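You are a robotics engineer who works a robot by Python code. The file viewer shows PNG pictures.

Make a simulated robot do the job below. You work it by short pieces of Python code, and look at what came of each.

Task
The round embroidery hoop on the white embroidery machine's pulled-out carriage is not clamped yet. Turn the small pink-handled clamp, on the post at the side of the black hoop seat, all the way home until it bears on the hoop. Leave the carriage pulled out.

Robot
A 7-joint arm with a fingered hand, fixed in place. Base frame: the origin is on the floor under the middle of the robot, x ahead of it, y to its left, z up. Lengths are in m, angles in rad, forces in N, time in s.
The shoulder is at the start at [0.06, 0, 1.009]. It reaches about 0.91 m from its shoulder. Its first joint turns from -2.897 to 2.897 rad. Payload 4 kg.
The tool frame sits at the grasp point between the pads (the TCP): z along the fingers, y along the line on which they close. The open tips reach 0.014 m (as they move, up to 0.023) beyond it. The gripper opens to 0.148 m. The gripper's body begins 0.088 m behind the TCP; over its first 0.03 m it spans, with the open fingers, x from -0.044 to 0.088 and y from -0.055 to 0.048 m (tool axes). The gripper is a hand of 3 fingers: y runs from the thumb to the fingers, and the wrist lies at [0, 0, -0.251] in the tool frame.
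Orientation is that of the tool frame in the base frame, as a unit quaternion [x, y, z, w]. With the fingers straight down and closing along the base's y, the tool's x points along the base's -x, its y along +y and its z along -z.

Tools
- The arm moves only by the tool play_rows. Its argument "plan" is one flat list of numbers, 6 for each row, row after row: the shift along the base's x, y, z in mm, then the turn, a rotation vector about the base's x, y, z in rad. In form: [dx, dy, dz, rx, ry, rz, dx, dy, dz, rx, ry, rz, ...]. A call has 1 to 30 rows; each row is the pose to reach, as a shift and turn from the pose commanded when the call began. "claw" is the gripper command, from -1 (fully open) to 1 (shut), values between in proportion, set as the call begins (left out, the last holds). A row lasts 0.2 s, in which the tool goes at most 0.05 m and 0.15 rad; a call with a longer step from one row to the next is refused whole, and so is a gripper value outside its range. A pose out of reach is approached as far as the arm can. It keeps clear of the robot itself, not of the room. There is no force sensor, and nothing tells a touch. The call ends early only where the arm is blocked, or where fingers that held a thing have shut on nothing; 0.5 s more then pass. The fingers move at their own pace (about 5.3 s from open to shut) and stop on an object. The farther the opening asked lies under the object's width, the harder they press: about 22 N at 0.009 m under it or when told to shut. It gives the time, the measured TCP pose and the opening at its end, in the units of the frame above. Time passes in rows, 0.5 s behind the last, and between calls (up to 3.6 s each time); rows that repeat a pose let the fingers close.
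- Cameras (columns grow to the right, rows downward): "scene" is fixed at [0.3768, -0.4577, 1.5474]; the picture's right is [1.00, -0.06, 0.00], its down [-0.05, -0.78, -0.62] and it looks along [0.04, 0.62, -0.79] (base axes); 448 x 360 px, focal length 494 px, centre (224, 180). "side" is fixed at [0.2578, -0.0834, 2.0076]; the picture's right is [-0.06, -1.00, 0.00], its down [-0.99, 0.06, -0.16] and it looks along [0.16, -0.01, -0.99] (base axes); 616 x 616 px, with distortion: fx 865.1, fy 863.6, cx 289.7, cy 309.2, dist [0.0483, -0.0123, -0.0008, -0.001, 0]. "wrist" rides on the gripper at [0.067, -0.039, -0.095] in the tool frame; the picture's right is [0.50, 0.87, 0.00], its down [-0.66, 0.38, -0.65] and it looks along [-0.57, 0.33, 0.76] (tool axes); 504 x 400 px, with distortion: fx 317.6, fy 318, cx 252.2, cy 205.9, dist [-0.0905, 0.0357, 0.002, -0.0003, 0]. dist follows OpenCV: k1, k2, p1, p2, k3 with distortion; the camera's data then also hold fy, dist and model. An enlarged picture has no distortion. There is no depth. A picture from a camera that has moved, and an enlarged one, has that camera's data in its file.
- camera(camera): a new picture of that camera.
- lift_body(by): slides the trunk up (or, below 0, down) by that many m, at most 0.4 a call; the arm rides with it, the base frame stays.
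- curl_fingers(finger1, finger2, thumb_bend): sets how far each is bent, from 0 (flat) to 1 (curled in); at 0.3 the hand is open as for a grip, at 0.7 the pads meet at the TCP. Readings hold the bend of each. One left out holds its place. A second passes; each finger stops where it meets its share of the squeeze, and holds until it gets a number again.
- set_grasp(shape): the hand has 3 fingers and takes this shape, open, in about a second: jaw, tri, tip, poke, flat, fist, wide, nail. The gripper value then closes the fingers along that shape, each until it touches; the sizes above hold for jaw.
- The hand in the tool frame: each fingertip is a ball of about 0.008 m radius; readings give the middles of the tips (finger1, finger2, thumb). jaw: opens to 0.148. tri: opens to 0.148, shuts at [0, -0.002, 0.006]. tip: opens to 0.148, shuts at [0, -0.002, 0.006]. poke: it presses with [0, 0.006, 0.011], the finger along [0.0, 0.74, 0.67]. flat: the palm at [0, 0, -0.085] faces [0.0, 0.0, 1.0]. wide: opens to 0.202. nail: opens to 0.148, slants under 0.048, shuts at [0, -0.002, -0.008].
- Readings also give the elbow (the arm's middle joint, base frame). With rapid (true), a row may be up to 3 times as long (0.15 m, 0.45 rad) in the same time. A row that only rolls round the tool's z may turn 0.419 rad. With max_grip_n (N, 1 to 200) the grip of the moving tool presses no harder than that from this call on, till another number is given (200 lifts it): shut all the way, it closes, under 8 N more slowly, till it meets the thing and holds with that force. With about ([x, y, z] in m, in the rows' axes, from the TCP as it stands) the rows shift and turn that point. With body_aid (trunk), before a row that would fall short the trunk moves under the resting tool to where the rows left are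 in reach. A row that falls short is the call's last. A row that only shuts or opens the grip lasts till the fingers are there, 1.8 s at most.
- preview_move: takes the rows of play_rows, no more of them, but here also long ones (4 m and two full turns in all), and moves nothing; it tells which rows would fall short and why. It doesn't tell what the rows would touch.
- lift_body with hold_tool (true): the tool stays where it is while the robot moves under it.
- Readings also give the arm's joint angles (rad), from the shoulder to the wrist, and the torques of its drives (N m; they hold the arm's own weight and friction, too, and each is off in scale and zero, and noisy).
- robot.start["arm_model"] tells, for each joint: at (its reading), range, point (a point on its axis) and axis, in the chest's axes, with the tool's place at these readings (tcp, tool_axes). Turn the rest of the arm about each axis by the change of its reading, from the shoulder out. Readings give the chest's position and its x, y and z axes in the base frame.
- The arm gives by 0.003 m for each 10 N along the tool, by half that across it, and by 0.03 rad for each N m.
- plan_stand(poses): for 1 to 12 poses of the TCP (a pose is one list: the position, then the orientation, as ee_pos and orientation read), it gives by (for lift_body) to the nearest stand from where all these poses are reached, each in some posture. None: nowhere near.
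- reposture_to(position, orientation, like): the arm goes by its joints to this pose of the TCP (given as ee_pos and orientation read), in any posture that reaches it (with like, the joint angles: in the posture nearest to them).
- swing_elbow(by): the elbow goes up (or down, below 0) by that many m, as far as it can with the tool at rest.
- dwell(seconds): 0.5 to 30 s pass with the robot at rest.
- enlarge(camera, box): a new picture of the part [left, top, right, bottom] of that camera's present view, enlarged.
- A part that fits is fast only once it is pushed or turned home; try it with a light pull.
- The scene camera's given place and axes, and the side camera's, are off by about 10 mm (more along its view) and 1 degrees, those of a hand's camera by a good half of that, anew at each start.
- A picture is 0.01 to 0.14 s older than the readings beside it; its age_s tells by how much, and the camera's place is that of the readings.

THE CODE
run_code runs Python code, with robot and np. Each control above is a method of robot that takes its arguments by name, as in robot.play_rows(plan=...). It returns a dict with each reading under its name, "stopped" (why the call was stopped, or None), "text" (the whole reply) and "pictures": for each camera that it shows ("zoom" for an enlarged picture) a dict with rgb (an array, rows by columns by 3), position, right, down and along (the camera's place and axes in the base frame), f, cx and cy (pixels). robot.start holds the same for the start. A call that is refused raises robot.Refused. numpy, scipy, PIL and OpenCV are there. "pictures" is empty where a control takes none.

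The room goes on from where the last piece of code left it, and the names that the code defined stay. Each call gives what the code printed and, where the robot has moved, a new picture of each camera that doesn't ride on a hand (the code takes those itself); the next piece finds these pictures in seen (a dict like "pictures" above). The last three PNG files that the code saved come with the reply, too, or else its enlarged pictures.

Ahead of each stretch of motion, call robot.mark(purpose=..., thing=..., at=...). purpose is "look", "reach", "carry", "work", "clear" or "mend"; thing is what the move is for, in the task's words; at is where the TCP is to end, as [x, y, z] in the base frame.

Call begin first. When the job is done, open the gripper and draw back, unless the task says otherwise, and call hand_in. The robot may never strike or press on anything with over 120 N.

Request:
begin()

```text
The code runs in /workdir/runs/start0.
clock: 0.0
ee_pos: [0.4745, -0.0351, 1.1694]
orientation: [0.0, 1.0, 0.0, 0.0]
width: 0.1482
shape: jaw
bend: [0.3, 0.3, 0.3]
fingertips: [[0.0707, 0.0413, 0.0058], [-0.0712, 0.0413, 0.0065], [0.0004, -0.0814, 0.0057]]
joint angles: [0.075, 0.206, -0.012, 1.199, 0.002, 1.737, -1.658]
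joint torques: [-0.76, -9.81, -0.58, -8.68, 0.05, 0.11, 0.0]
elbow: [0.1643, -0.0075, 1.3302]
trunk travel left (down, up): [-0.444, 0.146]
chest position: [-0.0004, 0.0009, 1.0092]
chest axes: [[1.0, 0.0004, 0.0], [-0.0004, 1.0, -0.0001], [0.0, 0.0001, 1.0]]
at 0 s; pictures: scene, side
```

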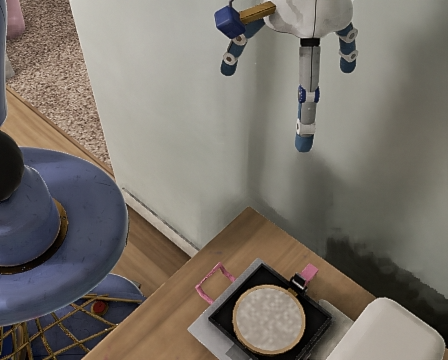

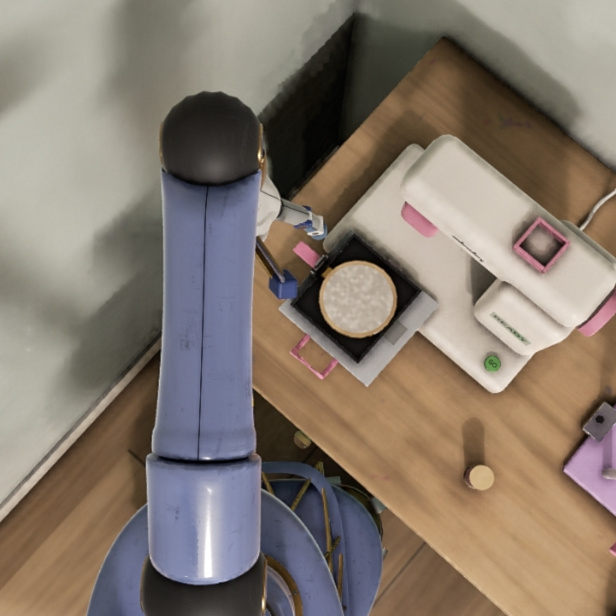

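```python
from PIL import Image
import json
print({k:v for k,v in robot.start.items() if k!='pictures'})
def save(p,name):
    Image.fromarray(np.asarray(p['rgb']).astype(np.uint8)).save(name)
def meta(p): return {k:(np.round(v,4).tolist() if isinstance(v,(np.ndarray,list)) else v) for k,v in p.items() if k!='rgb'}
z1=robot.enlarge(camera='scene',box=[265,245,345,315])['pictures']['zoom']; save(z1,'z1.png'); print(meta(z1), z1['rgb'].shape)
z2=robot.enlarge(camera='side',box=[275,215,375,315])['pictures']['zoom']; save(z2,'z2.png'); print(meta(z2), z2['rgb'].shape)
w0=robot.camera(camera='wrist')['pictures']['wrist']; save(w0,'w0.png'); print(meta(w0))
```

```text
{'stopped': None, 'text': 'clock: 0.0\nee_pos: [0.4745, -0.0351, 1.1694]\norientation: [0.0, 1.0, 0.0, 0.0]\nwidth: 0.1482\nshape: jaw\nbend: [0.3, 0.3, 0.3]\nfingertips: [[0.0707, 0.0413, 0.0058], [-0.0712, 0.0413, 0.0065], [0.0004, -0.0814, 0.0057]]\njoint angles: [0.075, 0.206, -0.012, 1.199, 0.002, 1.737, -1.658]\njoint torques: [-0.76, -9.81, -0.58, -8.68, 0.05, 0.11, 0.0]\nelbow: [0.1643, -0.0075, 1.3302]\ntrunk travel left (down, up): [-0.444, 0.146]\nchest position: [-0.0004, 0.0009, 1.0092]\nchest axes: [[1.0, 0.0004, 0.0], [-0.0004, 1.0, -0.0001], [0.0, 0.0001, 1.0]]', 'clock': 0.0, 'ee_pos': [0.4745, -0.0351, 1.1694], 'orientation': [0.0, 1.0, 0.0, 0.0], 'width': 0.1482, 'shape': 'jaw', 'bend': [0.3, 0.3, 0.3], 'fingertips': [[0.0707, 0.0413, 0.0058], [-0.0712, 0.0413, 0.0065], [0.0004, -0.0814, 0.0057]], 'joint angles': [0.075, 0.206, -0.012, 1.199, 0.002, 1.737, -1.658], 'joint torques': [-0.76, -9.81, -0.58, -8.68, 0.05, 0.11, 0.0], 'elbow': [0.1643, -0.0075, 1.3302], 'trunk travel left (down, up)': [-0.444, 0.146], 'chest position': [-0.0004, 0.0009, 1.0092], 'chest axes': [[1.0, 0.0004, 0.0], [-0.0004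, 1.0, -0.0001], [0.0, 0.0001, 1.0]], 'arm_model': {'at': [0.07557, 0.20525, -0.01257, 1.19922, 0.00262, 1.73713, -1.65841], 'range': [[-2.86234, 2.86234], [-1.46608, 2.05949], [-2.56563, 2.56563], [0.03491, 2.56563], [-2.86234, 2.86234], [-2.00713, 2.00713], [-3.00197, 3.00197]], 'point': [[0.06, -0.0001, -0.1617], [0.0599, -0.0001, 0.0002], [0.0805, -0.0016, 0.0991], [0.1639, -0.0084, 0.3223], [0.2596, -0.0167, 0.3755], [0.4756, -0.0356, 0.4119], [0.4756, -0.0356, 0.3419]], 'axis': [[0.0, 0.0001, -1.0], [0.0755, 0.9971, 0.0001], [0.2032, -0.0154, 0.979], [0.0877, 0.9961, -0.0025], [0.9824, -0.086, 0.1657], [0.0872, 0.9962, 0.0], [0.0001, 0.0, -1.0]], 'slides': [False, False, False, False, False, False, False], 'tcp': [0.4757, -0.0356, 0.1612], 'tool_axes': [[-1.0, -0.0004, -0.0001], [-0.0004, 1.0, 0.0], [0.0001, 0.0, -1.0]]}}
{'position': [0.3768, -0.4577, 1.5474], 'right': [0.9981, -0.0608, 0.0], 'down': [-0.0478, -0.7841, -0.6188], 'along': [0.0376, 0.6177, -0.7855], 'f': 2543.4, 'cx': -192.6, 'cy': -334.3, 'age_s': 0.064} (360, 448, 3)
{'position': [0.2578, -0.0834, 2.0076], 'right': [-0.0627, -0.998, 0.0], 'down': [-0.9855, 0.0619, -0.1582], 'along': [0.1579, -0.0099, -0.9874], 'f': 5322.9, 'cx': 90.7, 'cy': 580.2, 'age_s': 0.049} (616, 616, 3)
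{'position': [0.4074, -0.0738, 1.2648], 'right': [-0.4996, 0.8662, -0.0009], 'down': [0.6548, 0.3783, 0.6543], 'along': [0.5672, 0.3263, -0.7562], 'f': 317.6, 'cx': 252.2, 'cy': 205.9, 'fy': 318.0, 'dist': [-0.0905, 0.0357, 0.002, -0.0003, 0.0], 'model': 'radial', 'age_s': 0.025}
at 0 s; pictures: z1.png, z2.png, w0.png
```

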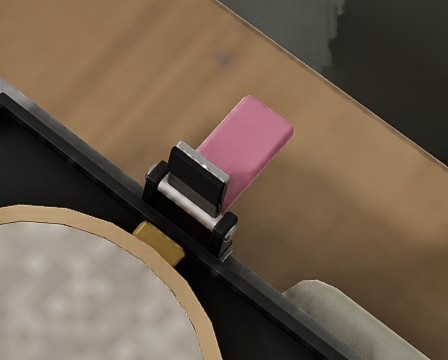

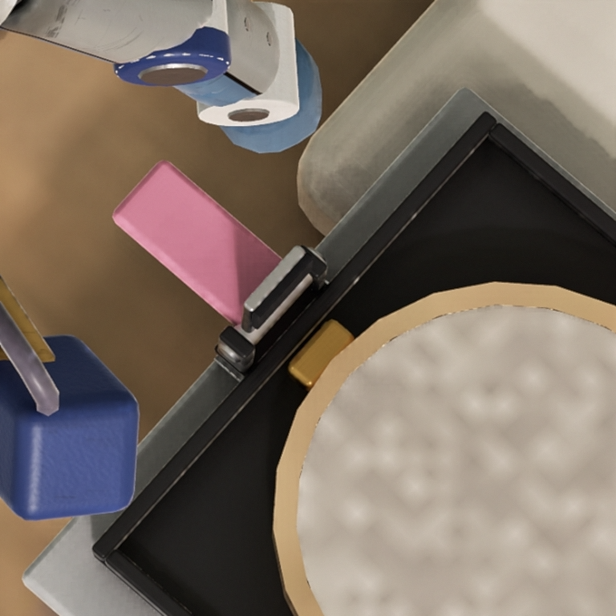

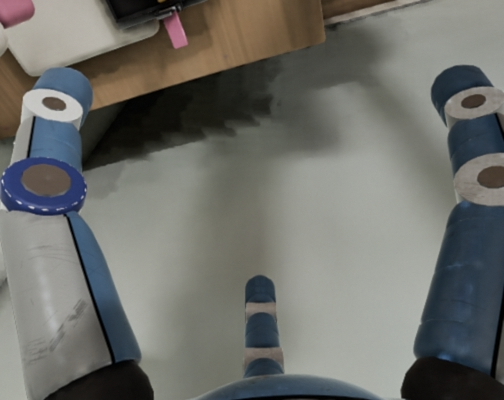

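```python
z1=robot.enlarge(camera='scene',box=[280,255,330,295])['pictures']['zoom']; 
z2=robot.enlarge(camera='side',box=[285,232,341,288])['pictures']['zoom']; 
z3=robot.enlarge(camera='wrist',box=[135,0,215,64])['pictures']['zoom']; 
def saveup(p,name,s=2):
    im=Image.fromarray(np.asarray(p['rgb']).astype(np.uint8)); im=im.resize((im.width*s,im.height*s),Image.LANCZOS); im.save(name)
for z,n in ((z1,'z1'),(z2,'z2'),(z3,'z3')):
    saveup(z,n+'.png'); print(meta(z), z['rgb'].shape)
```

```text
{'position': [0.3768, -0.4577, 1.5474], 'right': [0.9981, -0.0608, 0.0], 'down': [-0.0478, -0.7841, -0.6188], 'along': [0.0376, 0.6177, -0.7855], 'f': 4431.1, 'cx': -501.8, 'cy': -671.2, 'age_s': 0.064} (360, 448, 3)
{'position': [0.2578, -0.0834, 2.0076], 'right': [-0.0627, -0.998, 0.0], 'down': [-0.9855, 0.0619, -0.1582], 'along': [0.1579, -0.0099, -0.9874], 'f': 9511.4, 'cx': 51.5, 'cy': 849.4, 'age_s': 0.049} (616, 616, 3)
{'position': [0.4074, -0.0738, 1.2648], 'right': [-0.4996, 0.8662, -0.0009], 'down': [0.6548, 0.3783, 0.6543], 'along': [0.5672, 0.3263, -0.7562], 'f': 1775.6, 'cx': 700.7, 'cy': 1205.0, 'age_s': 0.025} (396, 504, 3)
at 0 s; pictures: z1.png, z2.png, z3.png
```

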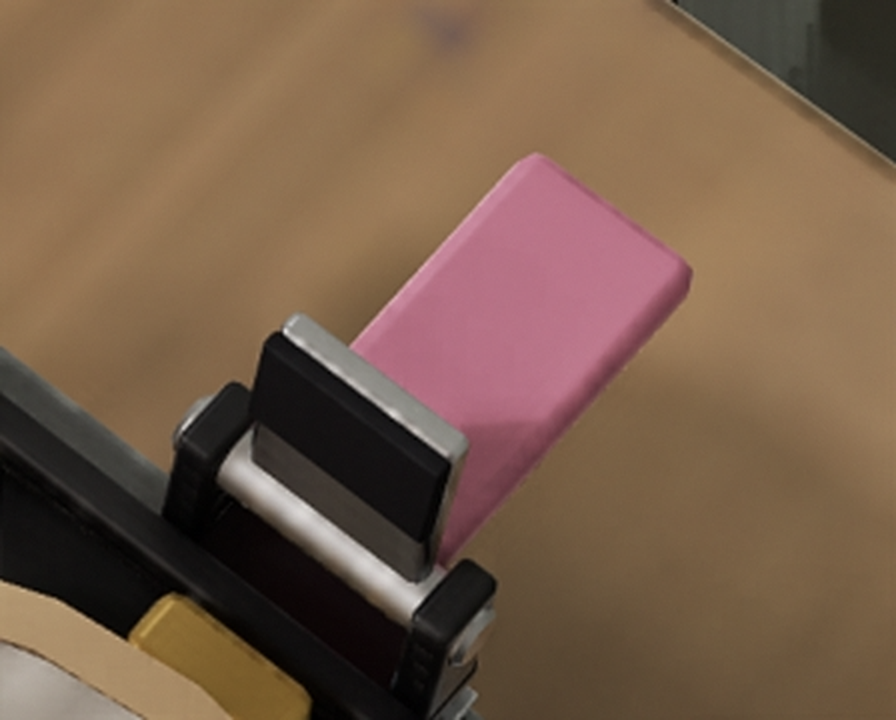

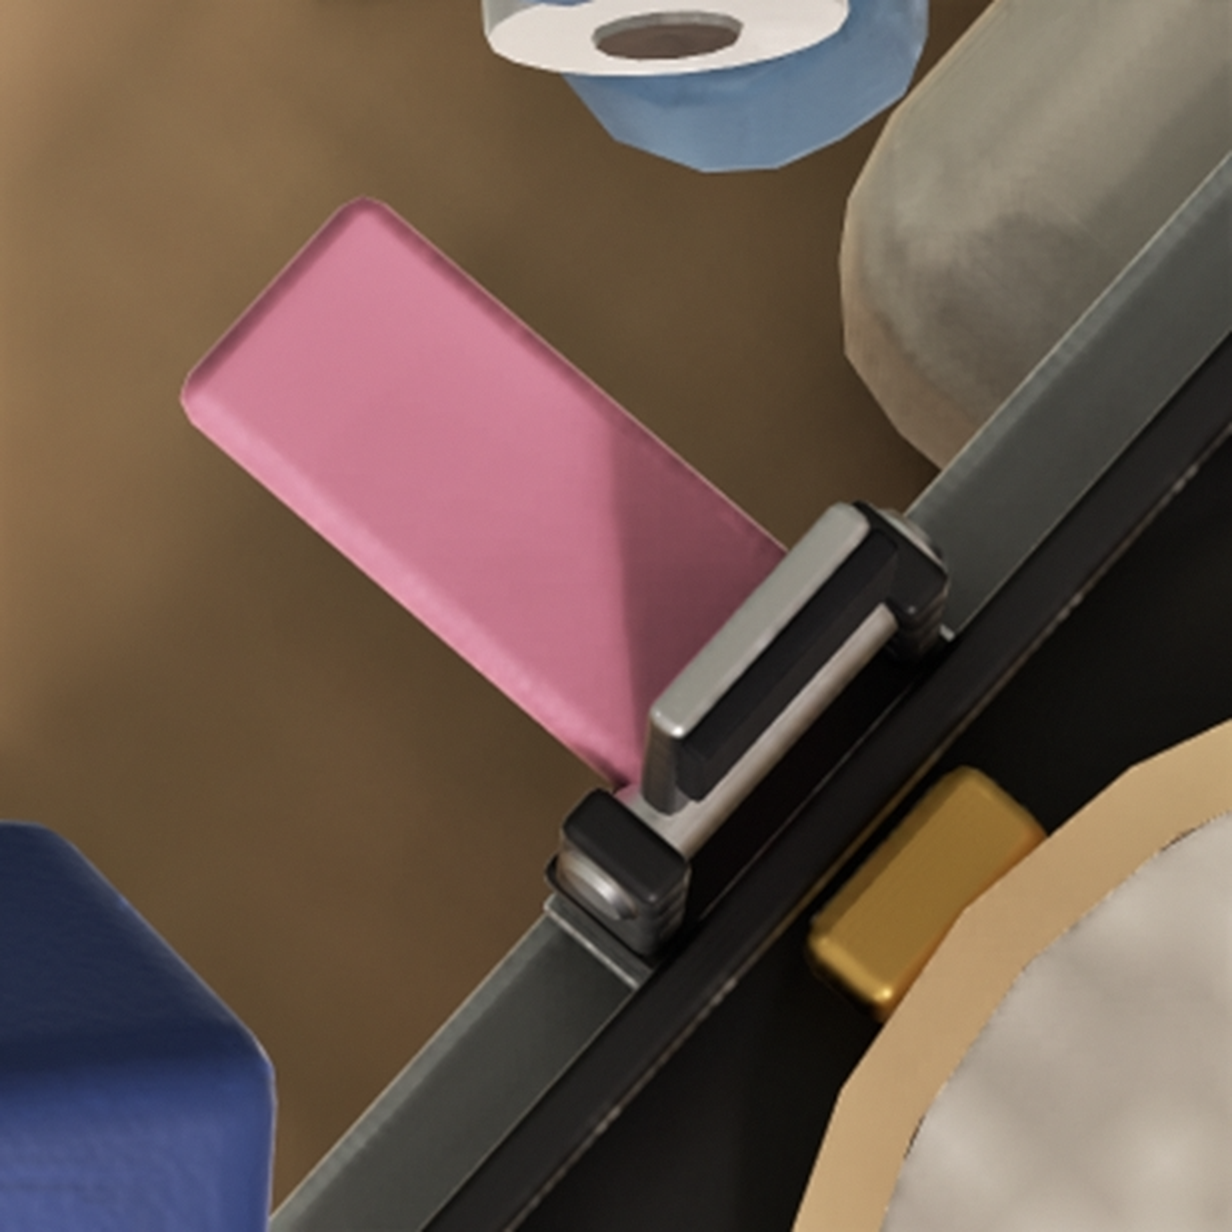

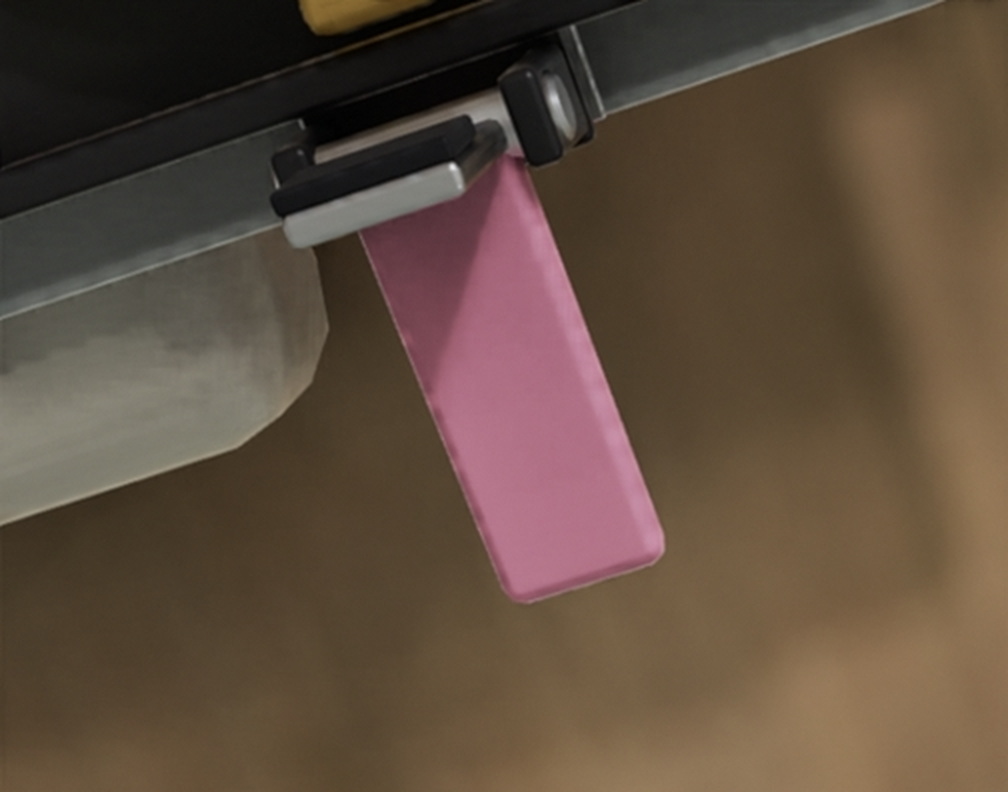

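```python
def ray(p,uv,s=2):
    u=(uv[0]+0.5)/s-0.5; v=(uv[1]+0.5)/s-0.5
    d=np.array(p['along'])+np.array(p['right'])*(u-p['cx'])/p['f']+np.array(p['down'])*(v-p['cy'])/p.get('fy',p['f'])
    return np.array(p['position']),d/np.linalg.norm(d)
def tri(rs):
    A=np.zeros((3,3));b=np.zeros(3)
    for o,d in rs:
        M=np.eye(3)-np.outer(d,d);A+=M;b+=M@o
    x=np.linalg.solve(A,b)
    return x,[np.round(1000*np.linalg.norm((np.eye(3)-np.outer(d,d))@(x-o)),1) for o,d in rs]
pts={'A':[(535,157),(186,398),(660,550)],'B':[(689,268),(365,202),(517,595)],
'toe_a':[(295,320),(668,725),(455,177)],'toe_b':[(461,443),(850,514),(294,232)],
'cheek_a':[(215,422),(625,845),(530,115)],'cheek_b':[(455,595),(900,555),None],
'brass_a':[(170,598),(815,940),None],'brass_b':[(305,695),(968,772),(315,28)]}
for k,v in pts.items():
    rs=[ray(z,u) for z,u in zip((z1,z2,z3),v) if u is not None]
    print(k,np.round(tri(rs)[0],4),tri(rs)[1],'| scene+side',np.round(tri(rs[:2])[0],4),tri(rs[:2])[1], '| scene+wrist', np.round(tri([rs[0],rs[2]])[0],4) if len(rs)>2 else None)
s1=robot.enlarge(camera='scene',box=[150,180,374,360])['pictures']['zoom']; saveup(s1,'s1.png')
s2=robot.enlarge(camera='side',box=[230,150,490,410])['pictures']['zoom']; saveup(s2,'s2.png')
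s3=robot.enlarge(camera='wrist',box=[0,0,360,200])['pictures']['zoom']; saveup(s3,'s3.png')
```

```text
A [ 0.525  -0.0986  0.8718] [np.float64(5.5), np.float64(8.2), np.float64(5.9)] | scene+side [ 0.5223 -0.1046  0.8838] [np.float64(5.4), np.float64(5.4)] | scene+wrist [ 0.5304 -0.0929  0.8619]
B [ 0.5365 -0.1099  0.8714] [np.float64(5.4), np.float64(8.4), np.float64(6.2)] | scene+side [ 0.5333 -0.1163  0.885 ] [np.float64(5.2), np.float64(5.2)] | scene+wrist [ 0.542  -0.1042  0.8615]
toe_a [ 0.4983 -0.125   0.8947] [np.float64(5.1), np.float64(8.9), np.float64(6.0)] | scene+side [ 0.4952 -0.1312  0.9085] [np.float64(5.5), np.float64(5.5)] | scene+wrist [ 0.5028 -0.1198  0.887 ]
toe_b [ 0.5103 -0.1365  0.8935] [np.float64(5.1), np.float64(8.9), np.float64(6.2)] | scene+side [ 0.5068 -0.1428  0.9089] [np.float64(5.2), np.float64(5.2)] | scene+wrist [ 0.5148 -0.1313  0.8859]
cheek_a [ 0.495  -0.1231  0.8736] [np.float64(4.4), np.float64(8.5), np.float64(5.9)] | scene+side [ 0.4919 -0.129   0.8871] [np.float64(4.9), np.float64(4.9)] | scene+wrist [ 0.4992 -0.118   0.8659]
cheek_b [ 0.5083 -0.1467  0.8898] [np.float64(5.1), np.float64(5.1)] | scene+side [ 0.5083 -0.1467  0.8898] [np.float64(5.1), np.float64(5.1)] | scene+wrist None
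brass_a [ 0.4873 -0.1404  0.8787] [np.float64(5.1), np.float64(5.1)] | scene+side [ 0.4873 -0.1404  0.8787] [np.float64(5.1), np.float64(5.1)] | scene+wrist None
brass_b [ 0.5003 -0.1443  0.8648] [np.float64(4.6), np.float64(9.0), np.float64(6.1)] | scene+side [ 0.4967 -0.1503  0.8805] [np.float64(5.1), np.float64(5.1)] | scene+wrist [ 0.5046 -0.1394  0.8577]
at 0 s; pictures: s1.png, s2.png, s3.png
```

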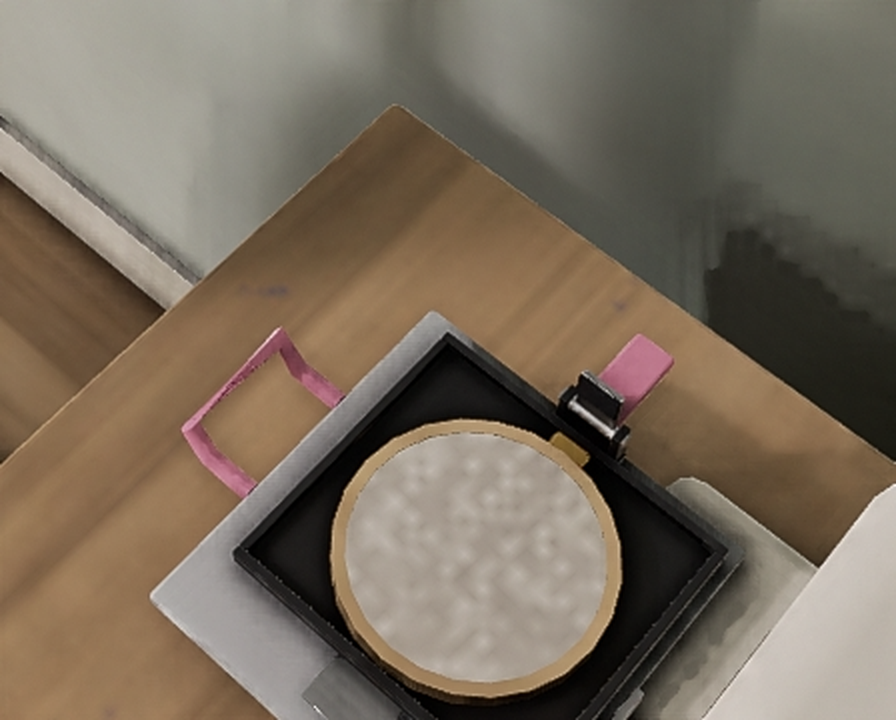

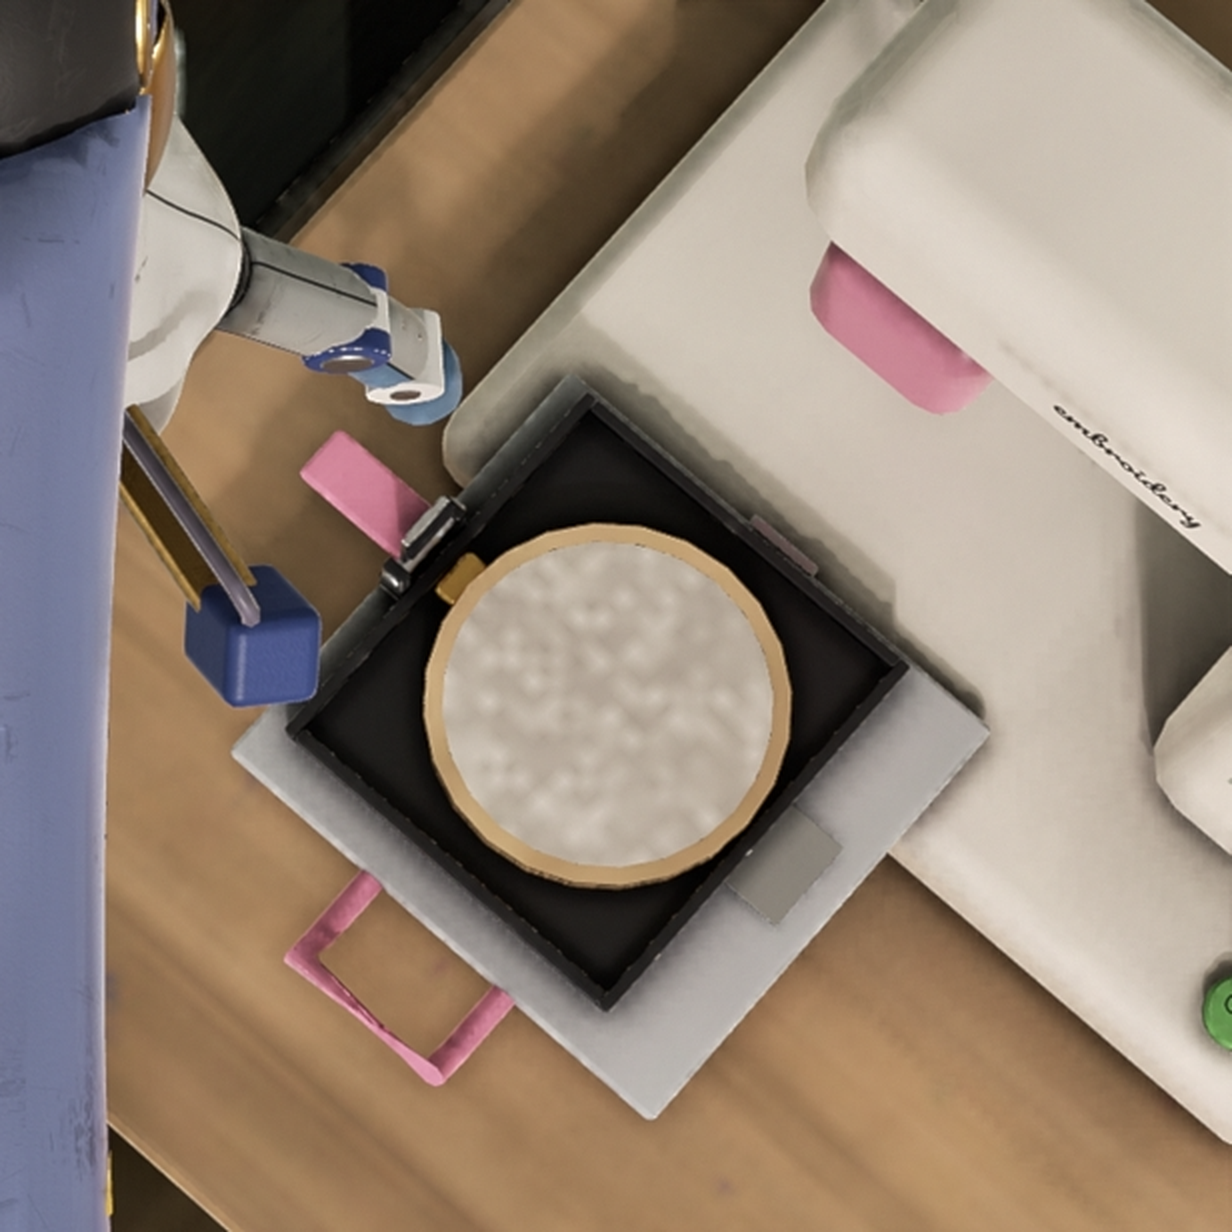

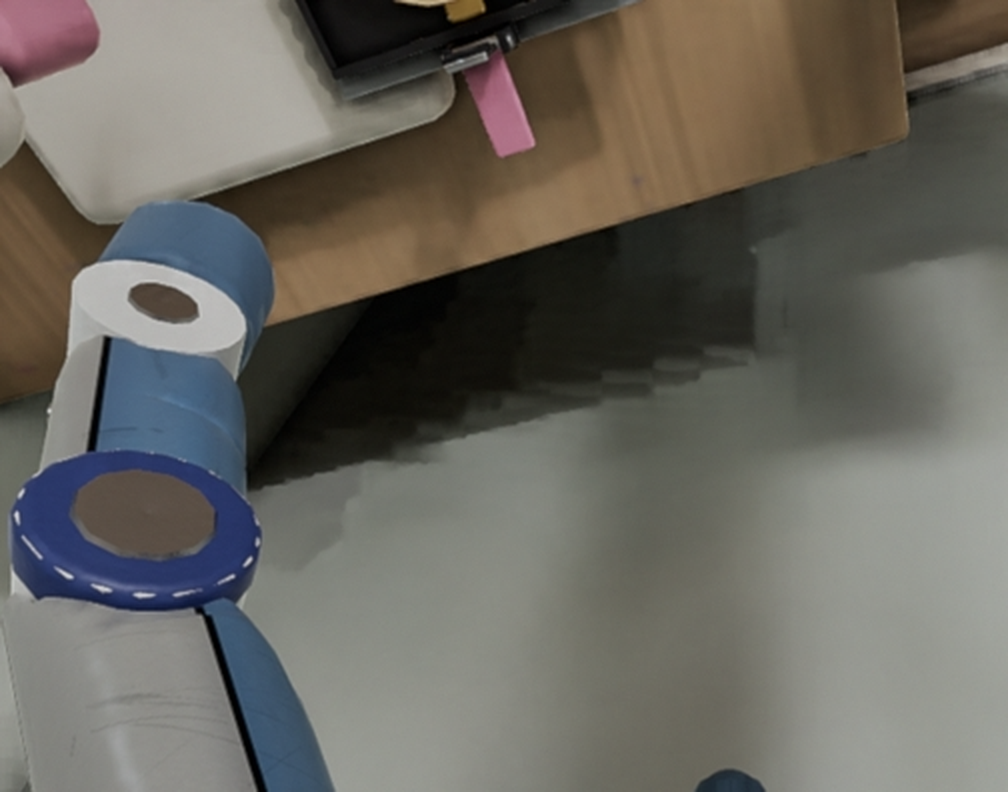

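```python
from scipy.spatial.transform import Rotation as R
from PIL import ImageDraw
def proj(p,X,s=2):
    d=np.array(X)-np.array(p['position'])
    z=d@np.array(p['along']); x=d@np.array(p['right'])/z; y=d@np.array(p['down'])/z
    if p.get('dist') is not None:
        k1,k2,p1,p2,k3=p['dist']; r2=x*x+y*y; f=1+k1*r2+k2*r2*r2+k3*r2**3
        x,y=x*f+2*p1*x*y+p2*(r2+2*x*x), y*f+p1*(r2+2*y*y)+2*p2*x*y
    return np.array([(p['f']*x+p['cx']+0.5)*s-0.5,(p.get('fy',p['f'])*y+p['cy']+0.5)*s-0.5]),z
def tipsW(r):
    Rm=R.from_quat(r['orientation']).as_matrix()
    return [np.array(r['ee_pos'])+Rm@np.array(t) for t in r['fingertips']]
def overlay(p,name,balls=(),s=2,lines=()):
    im=Image.fromarray(np.asarray(p['rgb']).astype(np.uint8)); im=im.resize((im.width*s,im.height*s),Image.LANCZOS)
    d=ImageDraw.Draw(im)
    for X,r in balls:
        uv,z=proj(p,X,s); rr=r*p['f']*s/z
        if z>0: d.ellipse([uv[0]-rr,uv[1]-rr,uv[0]+rr,uv[1]+rr],outline=(255,0,0))
    for a,b in lines:
        d.line([tuple(proj(p,a,s)[0]),tuple(proj(p,b,s)[0])],fill=(0,255,0))
    im.save(name)
T0=tipsW(robot.start); print(T0)
h1=robot.enlarge(camera='scene',box=[190,0,390,160])['pictures']['zoom']; overlay(h1,'h1.png',[(t,0.008) for t in T0])
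h2=robot.enlarge(camera='side',box=[240,185,360,305])['pictures']['zoom']; overlay(h2,'h2.png',[(t,0.008) for t in T0]+[(w0['position'],0.003)])
h3=robot.enlarge(camera='wrist',box=[0,0,504,400])['pictures']['zoom']; overlay(h3,'h3.png',[(t,0.008) for t in T0])
for h in (h1,h2,h3): print(meta(h),[proj(h,t)[0].round(1) for t in T0])
```

```text
[array([0.4038, 0.0062, 1.1636]), array([0.5457, 0.0062, 1.1629]), array([ 0.4741, -0.1165,  1.1637])]
{'position': [0.3768, -0.4577, 1.5474], 'right': [0.9981, -0.0608, 0.0], 'down': [-0.0478, -0.7841, -0.6188], 'along': [0.0376, 0.6177, -0.7855], 'f': 1107.8, 'cx': 76.2, 'cy': 403.2, 'age_s': 0.064} [array([148.2, 327.2]), array([675.7, 308.3]), array([480.9, 657.6])]
{'position': [0.2578, -0.0834, 2.0076], 'right': [-0.0627, -0.998, 0.0], 'down': [-0.9855, 0.0619, -0.1582], 'along': [0.1579, -0.0099, -0.9874], 'f': 4438.2, 'cx': 255.2, 'cy': 637.3, 'age_s': 0.049} [array([-511.8, 1225.1]), array([-574.8, -185.2]), array([710.1, 439.3])]
{'position': [0.4074, -0.0738, 1.2648], 'right': [-0.4996, 0.8662, -0.0009], 'down': [0.6548, 0.3783, 0.6543], 'along': [0.5672, 0.3263, -0.7562], 'f': 296.3, 'cx': 251.8, 'cy': 204.8, 'age_s': 0.025} [array([923.5, 184.4]), array([505.1, 586.8]), array([ 89.4, 182. ])]
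at 0 s; pictures: h1.png, h2.png, h3.png
```

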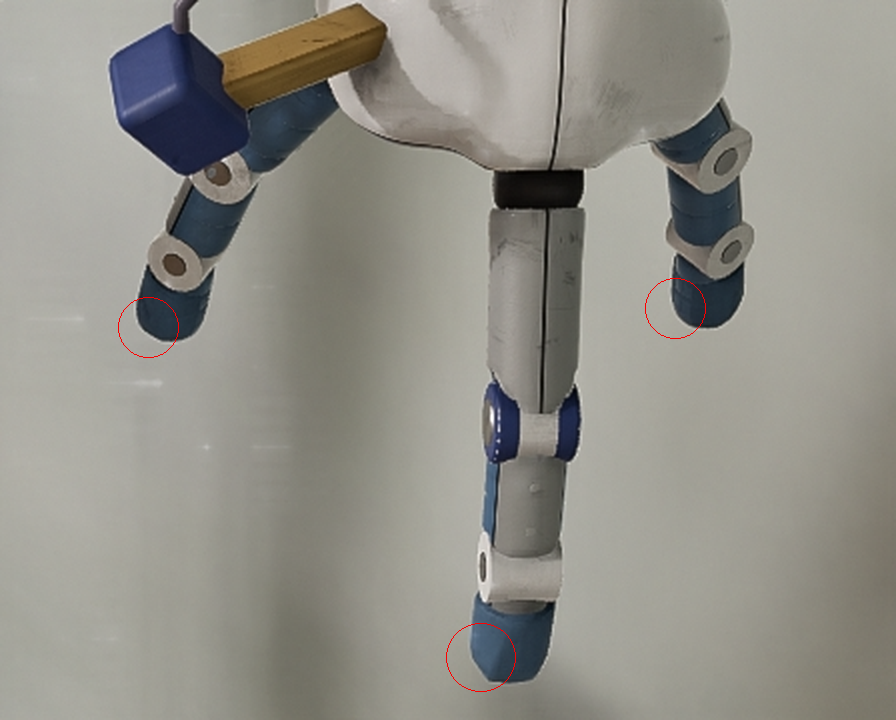

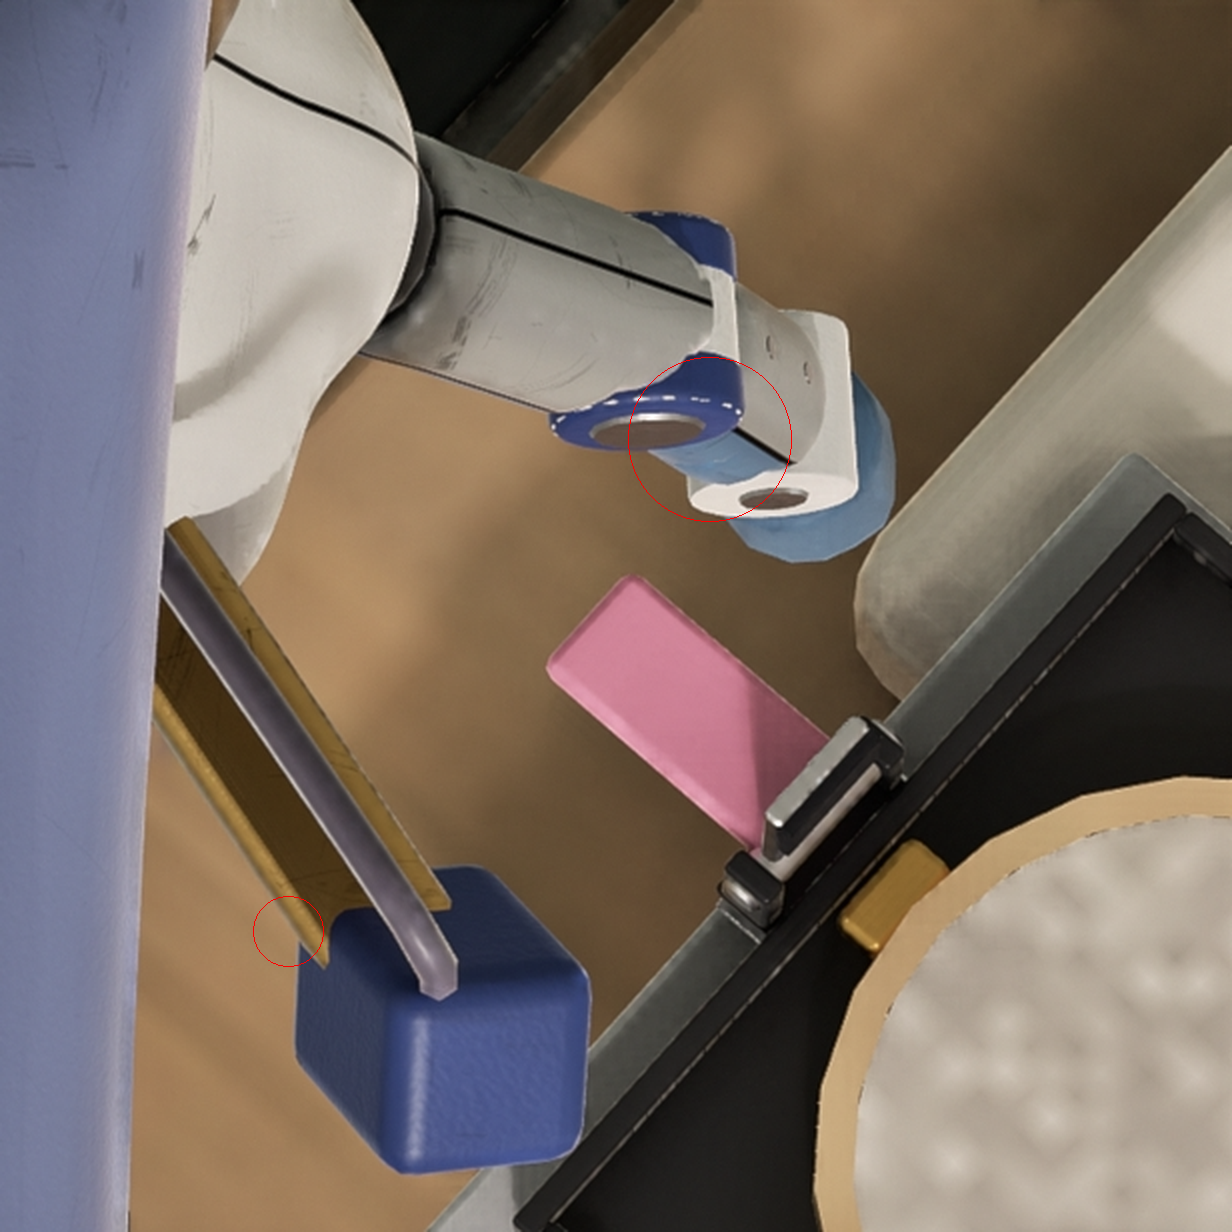

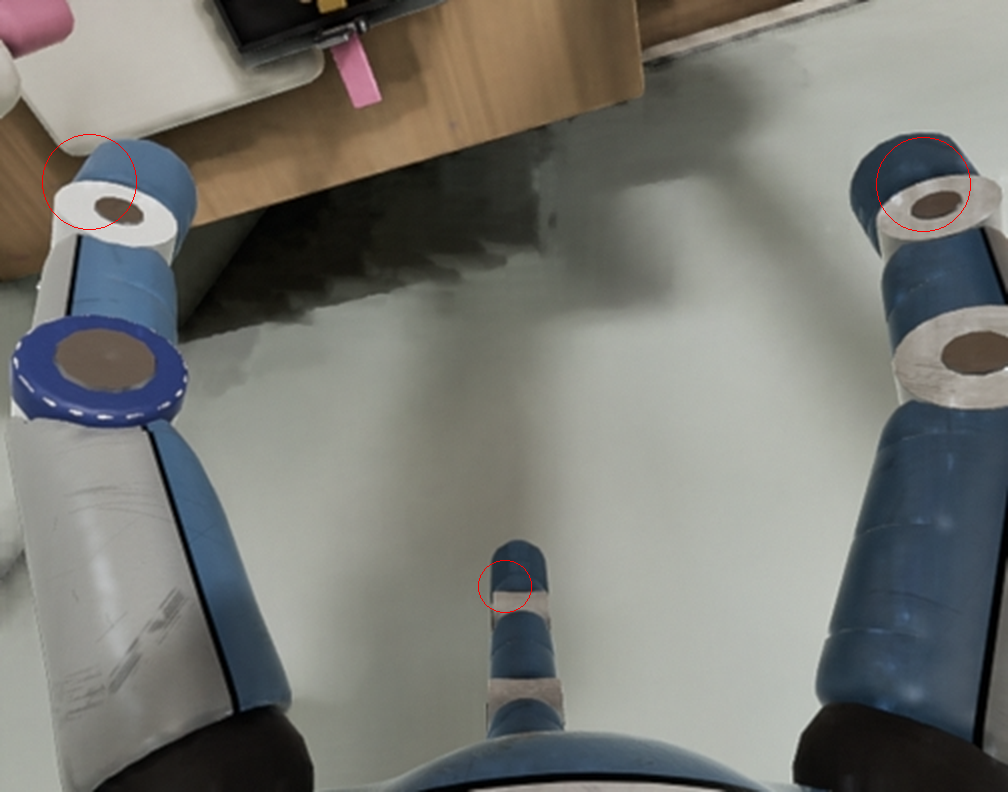

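```python
from scipy.optimize import least_squares
def corr(p,c):
    # c: 3 shift + 3 rotvec in camera's own axes
    B=np.array([p['right'],p['down'],p['along']]).T
    U,_,Vt=np.linalg.svd(B);B=U@Vt
    B2=B@R.from_rotvec(c[3:]).as_matrix()
    q=dict(p); q['position']=np.array(p['position'])+B@c[:3]; q['right'],q['down'],q['along']=B2.T
    return q
obs=[] # (cam, pic, name or xyz, uv, sigma px)
for k,v in pts.items():
    for cam,z,u in zip(('scene','side','wrist'),(z1,z2,z3),v):
        if u is not None: obs.append((cam,z,k,u,6))
obs+=[('scene',s1,'tab',(398,104),2),('wrist',s3,'tab',(908,142),3),
('scene',s1,'tr1',(449,333),2),('side',s2,'tr1',(288,733),3),
('scene',s1,'tr2',(729,550),2),('side',s2,'tr2',(589,393),3),('wrist',s3,'tr2',(333,78),3),
('scene',s1,'tr3',(234,552),2),('side',s2,'tr3',(609,1006),3),('side',s2,'tr4',(908,664),3),
('scene',s1,'c1',(433,310),2),('side',s2,'c1',(231,751),3),
('scene',s1,'c3',(150,597),2),('side',s2,'c3',(652,1118),3),
('scene',s1,'c2',(748,545),4),('side',s2,'c2',(573,372),3),('wrist',s3,'c2',(342,102),3),('side',s2,'c4',(990,733),3),
('scene',s1,'ph1',(280,328),2),('side',s2,'ph1',(286,960),3),('scene',s1,'ph2',(183,430),2),('side',s2,'ph2',(437,1084),3)]
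for t,u in zip(T0,[(171,308),(708,294),(510,645)]): obs.append(('scene',h1,t,u,5))
obs.append(('side',h2,T0[2],(803,462),15))
for t,u,sg in zip(T0,[(910,190),(519,568),(138,195)],(8,5,8)): obs.append(('wrist',h3,t,u,sg))
def solve(obs,extra=None):
    names=sorted({o[2] for o in obs if isinstance(o[2],str)})
    ci={'scene':0,'side':1,'wrist':2}
    x0=np.concatenate([np.zeros(18)]+[np.array([0.5,-0.13,0.87]) for n in names])
    def unpack(x): return {c:x[6*i:6*i+6] for c,i in ci.items()},{n:x[18+3*i:21+3*i] for i,n in enumerate(names)}
    def res(x):
        C,P=unpack(x); r=[]
        for cam,p,k,u,sg in obs:
            X=P[k] if isinstance(k,str) else k
            r+=list((proj(corr(p,C[cam]),X)[0]-u)/sg)
        for c in C:
            f=0.55 if c=='wrist' else 1
            r+=list(C[c]/(f*np.array([.006,.006,.01,.011,.011,.011])))
        for grp in (('tr1','tr2','tr3','tr4'),('c1','c2','c3','c4'),('A','B'),('toe_a','toe_b'),('cheek_a','cheek_b'),('ph1','ph2')):
            for g in grp[1:]: r.append((P[g][2]-P[grp[0]][2])/0.0007)
        if extra: r+=extra(P)
        return np.array(r)
    s=least_squares(res,x0,x_scale=0.01)
    cov=np.linalg.inv(s.jac.T@s.jac); sd=np.sqrt(np.diag(cov))
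    C,P=unpack(s.x); _,SD=unpack(sd)
    print('cost',s.cost,len(s.fun)-len(x0))
    for c in C: print(c,C[c].round(4))
    for n in names: print(n,P[n].round(4),SD[n].round(4))
    for i,o in enumerate(obs):
        if np.abs(s.fun[2*i:2*i+2]).max()>1.8: print('res',o[0],o[2],s.fun[2*i:2*i+2].round(1))
    return C,P
C,P=solve(obs)
```

```text
cost 12.262987033869857 55
scene [-0.003   0.0026  0.0076 -0.001  -0.0036 -0.0087]
side [-0.0055  0.0004  0.0043  0.0041 -0.0029  0.0004]
wrist [-0.0034  0.0017 -0.0083 -0.0003  0.0019  0.0068]
A [ 0.525  -0.0964  0.8688] [0.0017 0.0015 0.0048]
B [ 0.5364 -0.1079  0.8689] [0.0018 0.0014 0.0048]
brass_a [ 0.4899 -0.1327  0.8629] [0.0016 0.0014 0.0049]
brass_b [ 0.4996 -0.1426  0.8646] [0.0016 0.0014 0.0048]
c1 [ 0.4494 -0.0718  0.8519] [0.0015 0.0018 0.0051]
c2 [ 0.5545 -0.1764  0.8521] [0.0022 0.0016 0.0052]
c3 [ 0.3375 -0.183   0.8518] [0.0017 0.0018 0.0051]
c4 [ 0.441  -0.2874  0.8519] [0.002  0.0023 0.0052]
cheek_a [ 0.4944 -0.1213  0.8727] [0.0015 0.0014 0.0046]
cheek_b [ 0.5114 -0.1388  0.873 ] [0.0017 0.0014 0.0046]
ph1 [ 0.3882 -0.0828  0.8612] [0.0015 0.0018 0.0051]
ph2 [ 0.3505 -0.1232  0.8611] [0.0016 0.0018 0.0051]
tab [0.4498 0.0674 0.7944] [0.002  0.0051 0.0104]
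toe_a [ 0.4977 -0.1234  0.8932] [0.0015 0.0013 0.0043]
toe_b [ 0.5096 -0.135   0.8932] [0.0016 0.0013 0.0043]
tr1 [ 0.4528 -0.088   0.8616] [0.0015 0.0017 0.0049]
tr2 [ 0.545  -0.1802  0.8617] [0.002  0.0016 0.0049]
tr3 [ 0.3684 -0.1722  0.8618] [0.0016 0.0017 0.0049]
tr4 [ 0.4607 -0.2642  0.8616] [0.002  0.0021 0.0049]
at 0 s; pictures: none, as the robot has not moved
```

```python
U=np.array([1,1,0])/2**.5; Aa=np.array([1,-1,0])/2**.5; Z=np.array([0,0,1.])
AX=np.array([0.503,-0.130,0.867])
def loc(X): d=np.array(X)-AX; return np.round([d@U,d@Aa,d[2]],4)
def onz(p,uv,z,s=2):
    o,d=ray(p,uv,s); return o+d*(z-o[2])/d[2]
cs1=corr(s1,C['scene']); cs2=corr(s2,C['side']); cs3=corr(s3,C['wrist'])
for uv in [(0,165),(170,313)]: print('base scene',loc(onz(cs1,uv,0)))
for uv in [(908,75),(1005,48)]: print('base wrist',loc(onz(cs3,uv,0)))
for uv in [(398,104),(895,468)]: print('table edge',loc(onz(cs1,uv,0.795)))
f1=robot.enlarge(camera='scene',box=[0,0,448,360])['pictures']['zoom']; saveup(f1,'f1.png')
f2=robot.enlarge(camera='side',box=[0,0,616,616])['pictures']['zoom']; saveup(f2,'f2.png')
print(robot.start['arm_model'])
```

```text
base scene [ 0.2516 -0.7433 -0.867 ]
base scene [ 0.246  -0.5174 -0.867 ]
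base wrist [ 0.246  -0.3056 -0.867 ]
base wrist [ 0.2487 -0.4299 -0.867 ]
table edge [ 0.1016 -0.177  -0.072 ]
table edge [ 0.099   0.0881 -0.072 ]
{'at': [0.07557, 0.20525, -0.01257, 1.19922, 0.00262, 1.73713, -1.65841], 'range': [[-2.86234, 2.86234], [-1.46608, 2.05949], [-2.56563, 2.56563], [0.03491, 2.56563], [-2.86234, 2.86234], [-2.00713, 2.00713], [-3.00197, 3.00197]], 'point': [[0.06, -0.0001, -0.1617], [0.0599, -0.0001, 0.0002], [0.0805, -0.0016, 0.0991], [0.1639, -0.0084, 0.3223], [0.2596, -0.0167, 0.3755], [0.4756, -0.0356, 0.4119], [0.4756, -0.0356, 0.3419]], 'axis': [[0.0, 0.0001, -1.0], [0.0755, 0.9971, 0.0001], [0.2032, -0.0154, 0.979], [0.0877, 0.9961, -0.0025], [0.9824, -0.086, 0.1657], [0.0872, 0.9962, 0.0], [0.0001, 0.0, -1.0]], 'slides': [False, False, False, False, False, False, False], 'tcp': [0.4757, -0.0356, 0.1612], 'tool_axes': [[-1.0, -0.0004, -0.0001], [-0.0004, 1.0, 0.0], [0.0001, 0.0, -1.0]]}
at 0 s; pictures: f1.png, f2.png
```

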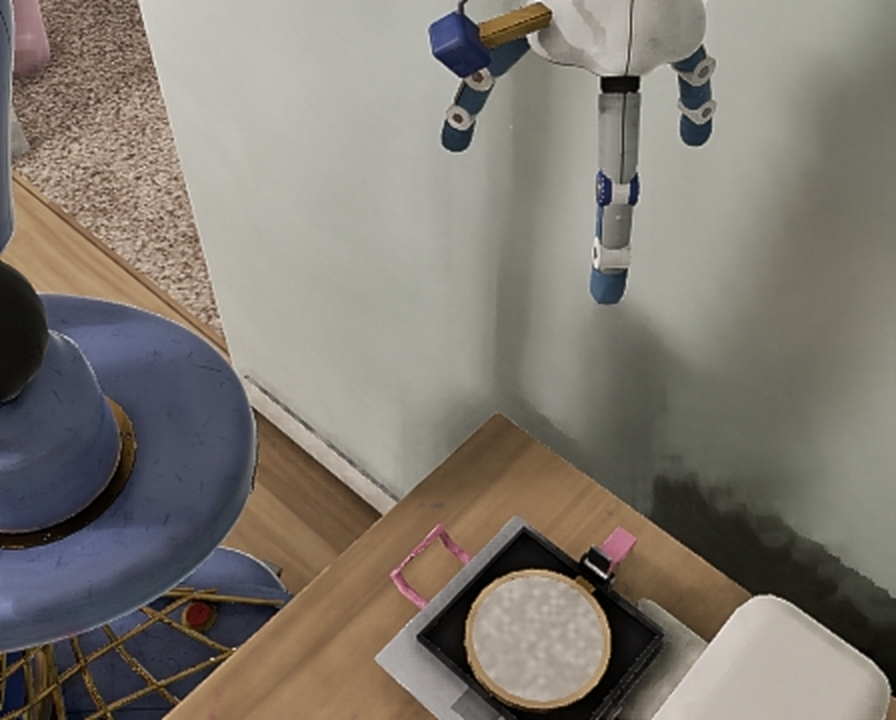

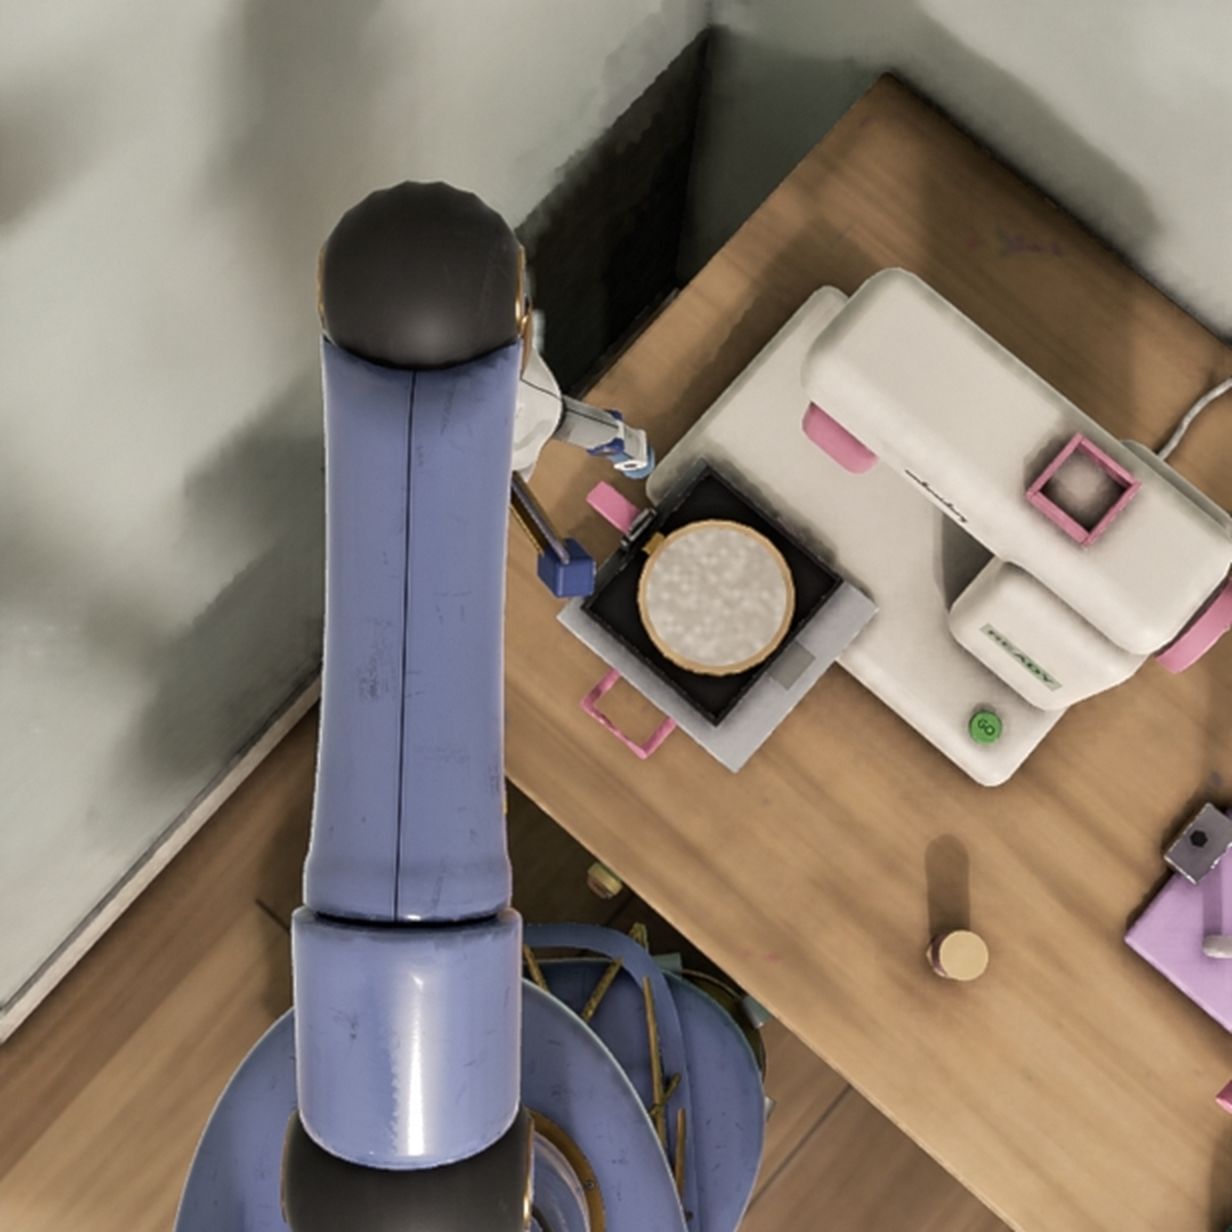

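```python
cf1=corr(f1,C['scene']); cf2=corr(f2,C['side'])
x,e=tri([ray(cf1,(762,603)),ray(cf2,(815,362))]); print('head front-left top',loc(x),e)
x,e=tri([ray(cf1,(882,692)),ray(cf2,(895,275))]); print('head back-left top',loc(x),e)
x,e=tri([ray(cs2,(815,300)),ray(cs3,(95,50))]); print('pink piece',loc(x),e)
x,e=tri([ray(cs2,(835,245)),ray(cs3,(15,80))]); print('pink piece back',loc(x),e)
x,e=tri([ray(cs2,(443,437)),ray(cs3,(448,108)),ray(cs1,(690,478))]); print('bed corner',loc(x),e)
# hoop top: centre in both views
x,e=tri([ray(cs2,(609,703)),ray(cs1,(477,557))]); print('hoop centre',loc(x),e)
R0=R.from_quat(robot.start['orientation'])
tau=np.radians(15)
Rt=R.from_rotvec(np.cross(Z,U)*tau)*R.from_rotvec(Z*np.radians(15))*R0
print(Rt.as_matrix().round(3))
rv=(Rt*R0.inv()).as_rotvec()
p0=np.array(robot.start['ee_pos'])
rows=[]
for q in [AX+U*.065+Z*.04,AX+U*.065-Z*.012,AX+U*.04-Z*.012,AX+U*.015+Z*.03]:
    rows+=list((q-p0)*1000)+list(rv)
print(robot.preview_move(plan=[float(v) for v in rows])['text'])
```

```text
head front-left top [-0.0309  0.1127  0.1604] [np.float64(0.4), np.float64(0.4)]
head back-left top [-0.0316  0.1852  0.159 ] [np.float64(0.1), np.float64(0.1)]
pink piece [-0.0411  0.1077  0.0681] [np.float64(1.7), np.float64(1.7)]
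pink piece back [-0.0397  0.1092  0.1117] [np.float64(1.3), np.float64(1.3)]
bed corner [ 0.0215  0.0339 -0.0358] [np.float64(0.1), np.float64(1.0), np.float64(0.9)]
hoop centre [-0.0688  0.0002 -0.004 ] [np.float64(0.1), np.float64(0.1)]
[[-0.945 -0.271 -0.183]
 [-0.238  0.954 -0.183]
 [ 0.224 -0.129 -0.966]]
every row is in reach
fingertips at the last pose, as now bent (base frame): [[0.436, -0.099, 0.902], [0.57, -0.065, 0.87], [0.536, -0.199, 0.902]]
at 0 s; pictures: scene, side
```

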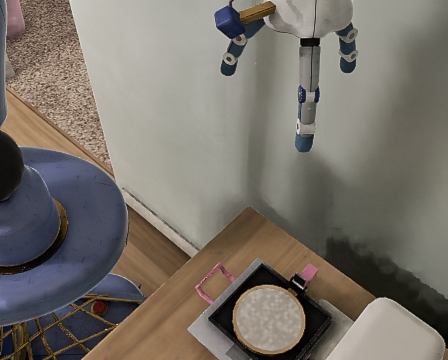

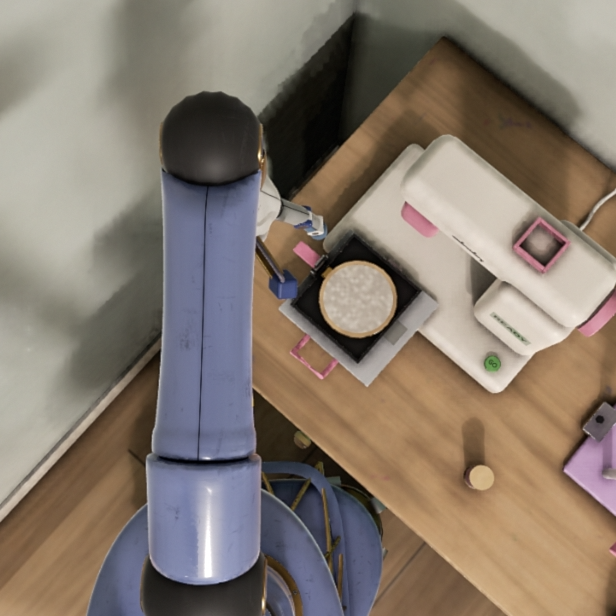

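```python
robot.mark(purpose='reach',thing='pink handle of the hoop clamp',at=[float(v) for v in (AX+U*.04-Z*.014)])
r=robot.curl_fingers(finger1=0.2,finger2=0.8,thumb_bend=0.2); print(r['text'])
h1b=robot.enlarge(camera='scene',box=[190,0,390,160])['pictures']['zoom']; overlay(corr(h1b,C['scene']),'h1.png',[(t,0.008) for t in tipsW(r)])
rr=robot.enlarge(camera='wrist',box=[0,0,504,400]); h3b=rr['pictures']['zoom']; overlay(corr(h3b,C['wrist']),'h3.png',[(t,0.008) for t in tipsW(r)])
print(rr['text'])
```

```text
clock: 1.3
ee_pos: [0.4744, -0.0352, 1.1694]
orientation: [0.0, 1.0, 0.0, 0.0]
width: 0.1471
shape: fingers
bend: [0.2, 0.58, 0.3]
fingertips: [[0.0809, 0.0468, -0.0003], [-0.0242, 0.014, 0.0089], [0.0008, -0.094, 0.0007]]
joint angles: [0.075, 0.206, -0.012, 1.199, 0.002, 1.737, -1.658]
joint torques: [-0.67, -9.67, -0.79, -8.61, 0.0, 0.13, 0.07]
elbow: [0.1643, -0.0075, 1.3302]
trunk travel left (down, up): [-0.444, 0.146]
chest position: [-0.0004, 0.0009, 1.0092]
chest axes: [[1.0, 0.0, -0.0001], [0.0, 1.0, -0.0001], [0.0001, 0.0001, 1.0]]
0.93 times; it has an f, cx and cy of its own
at 1 s; pictures: scene, side, h1.png, h3.png
```

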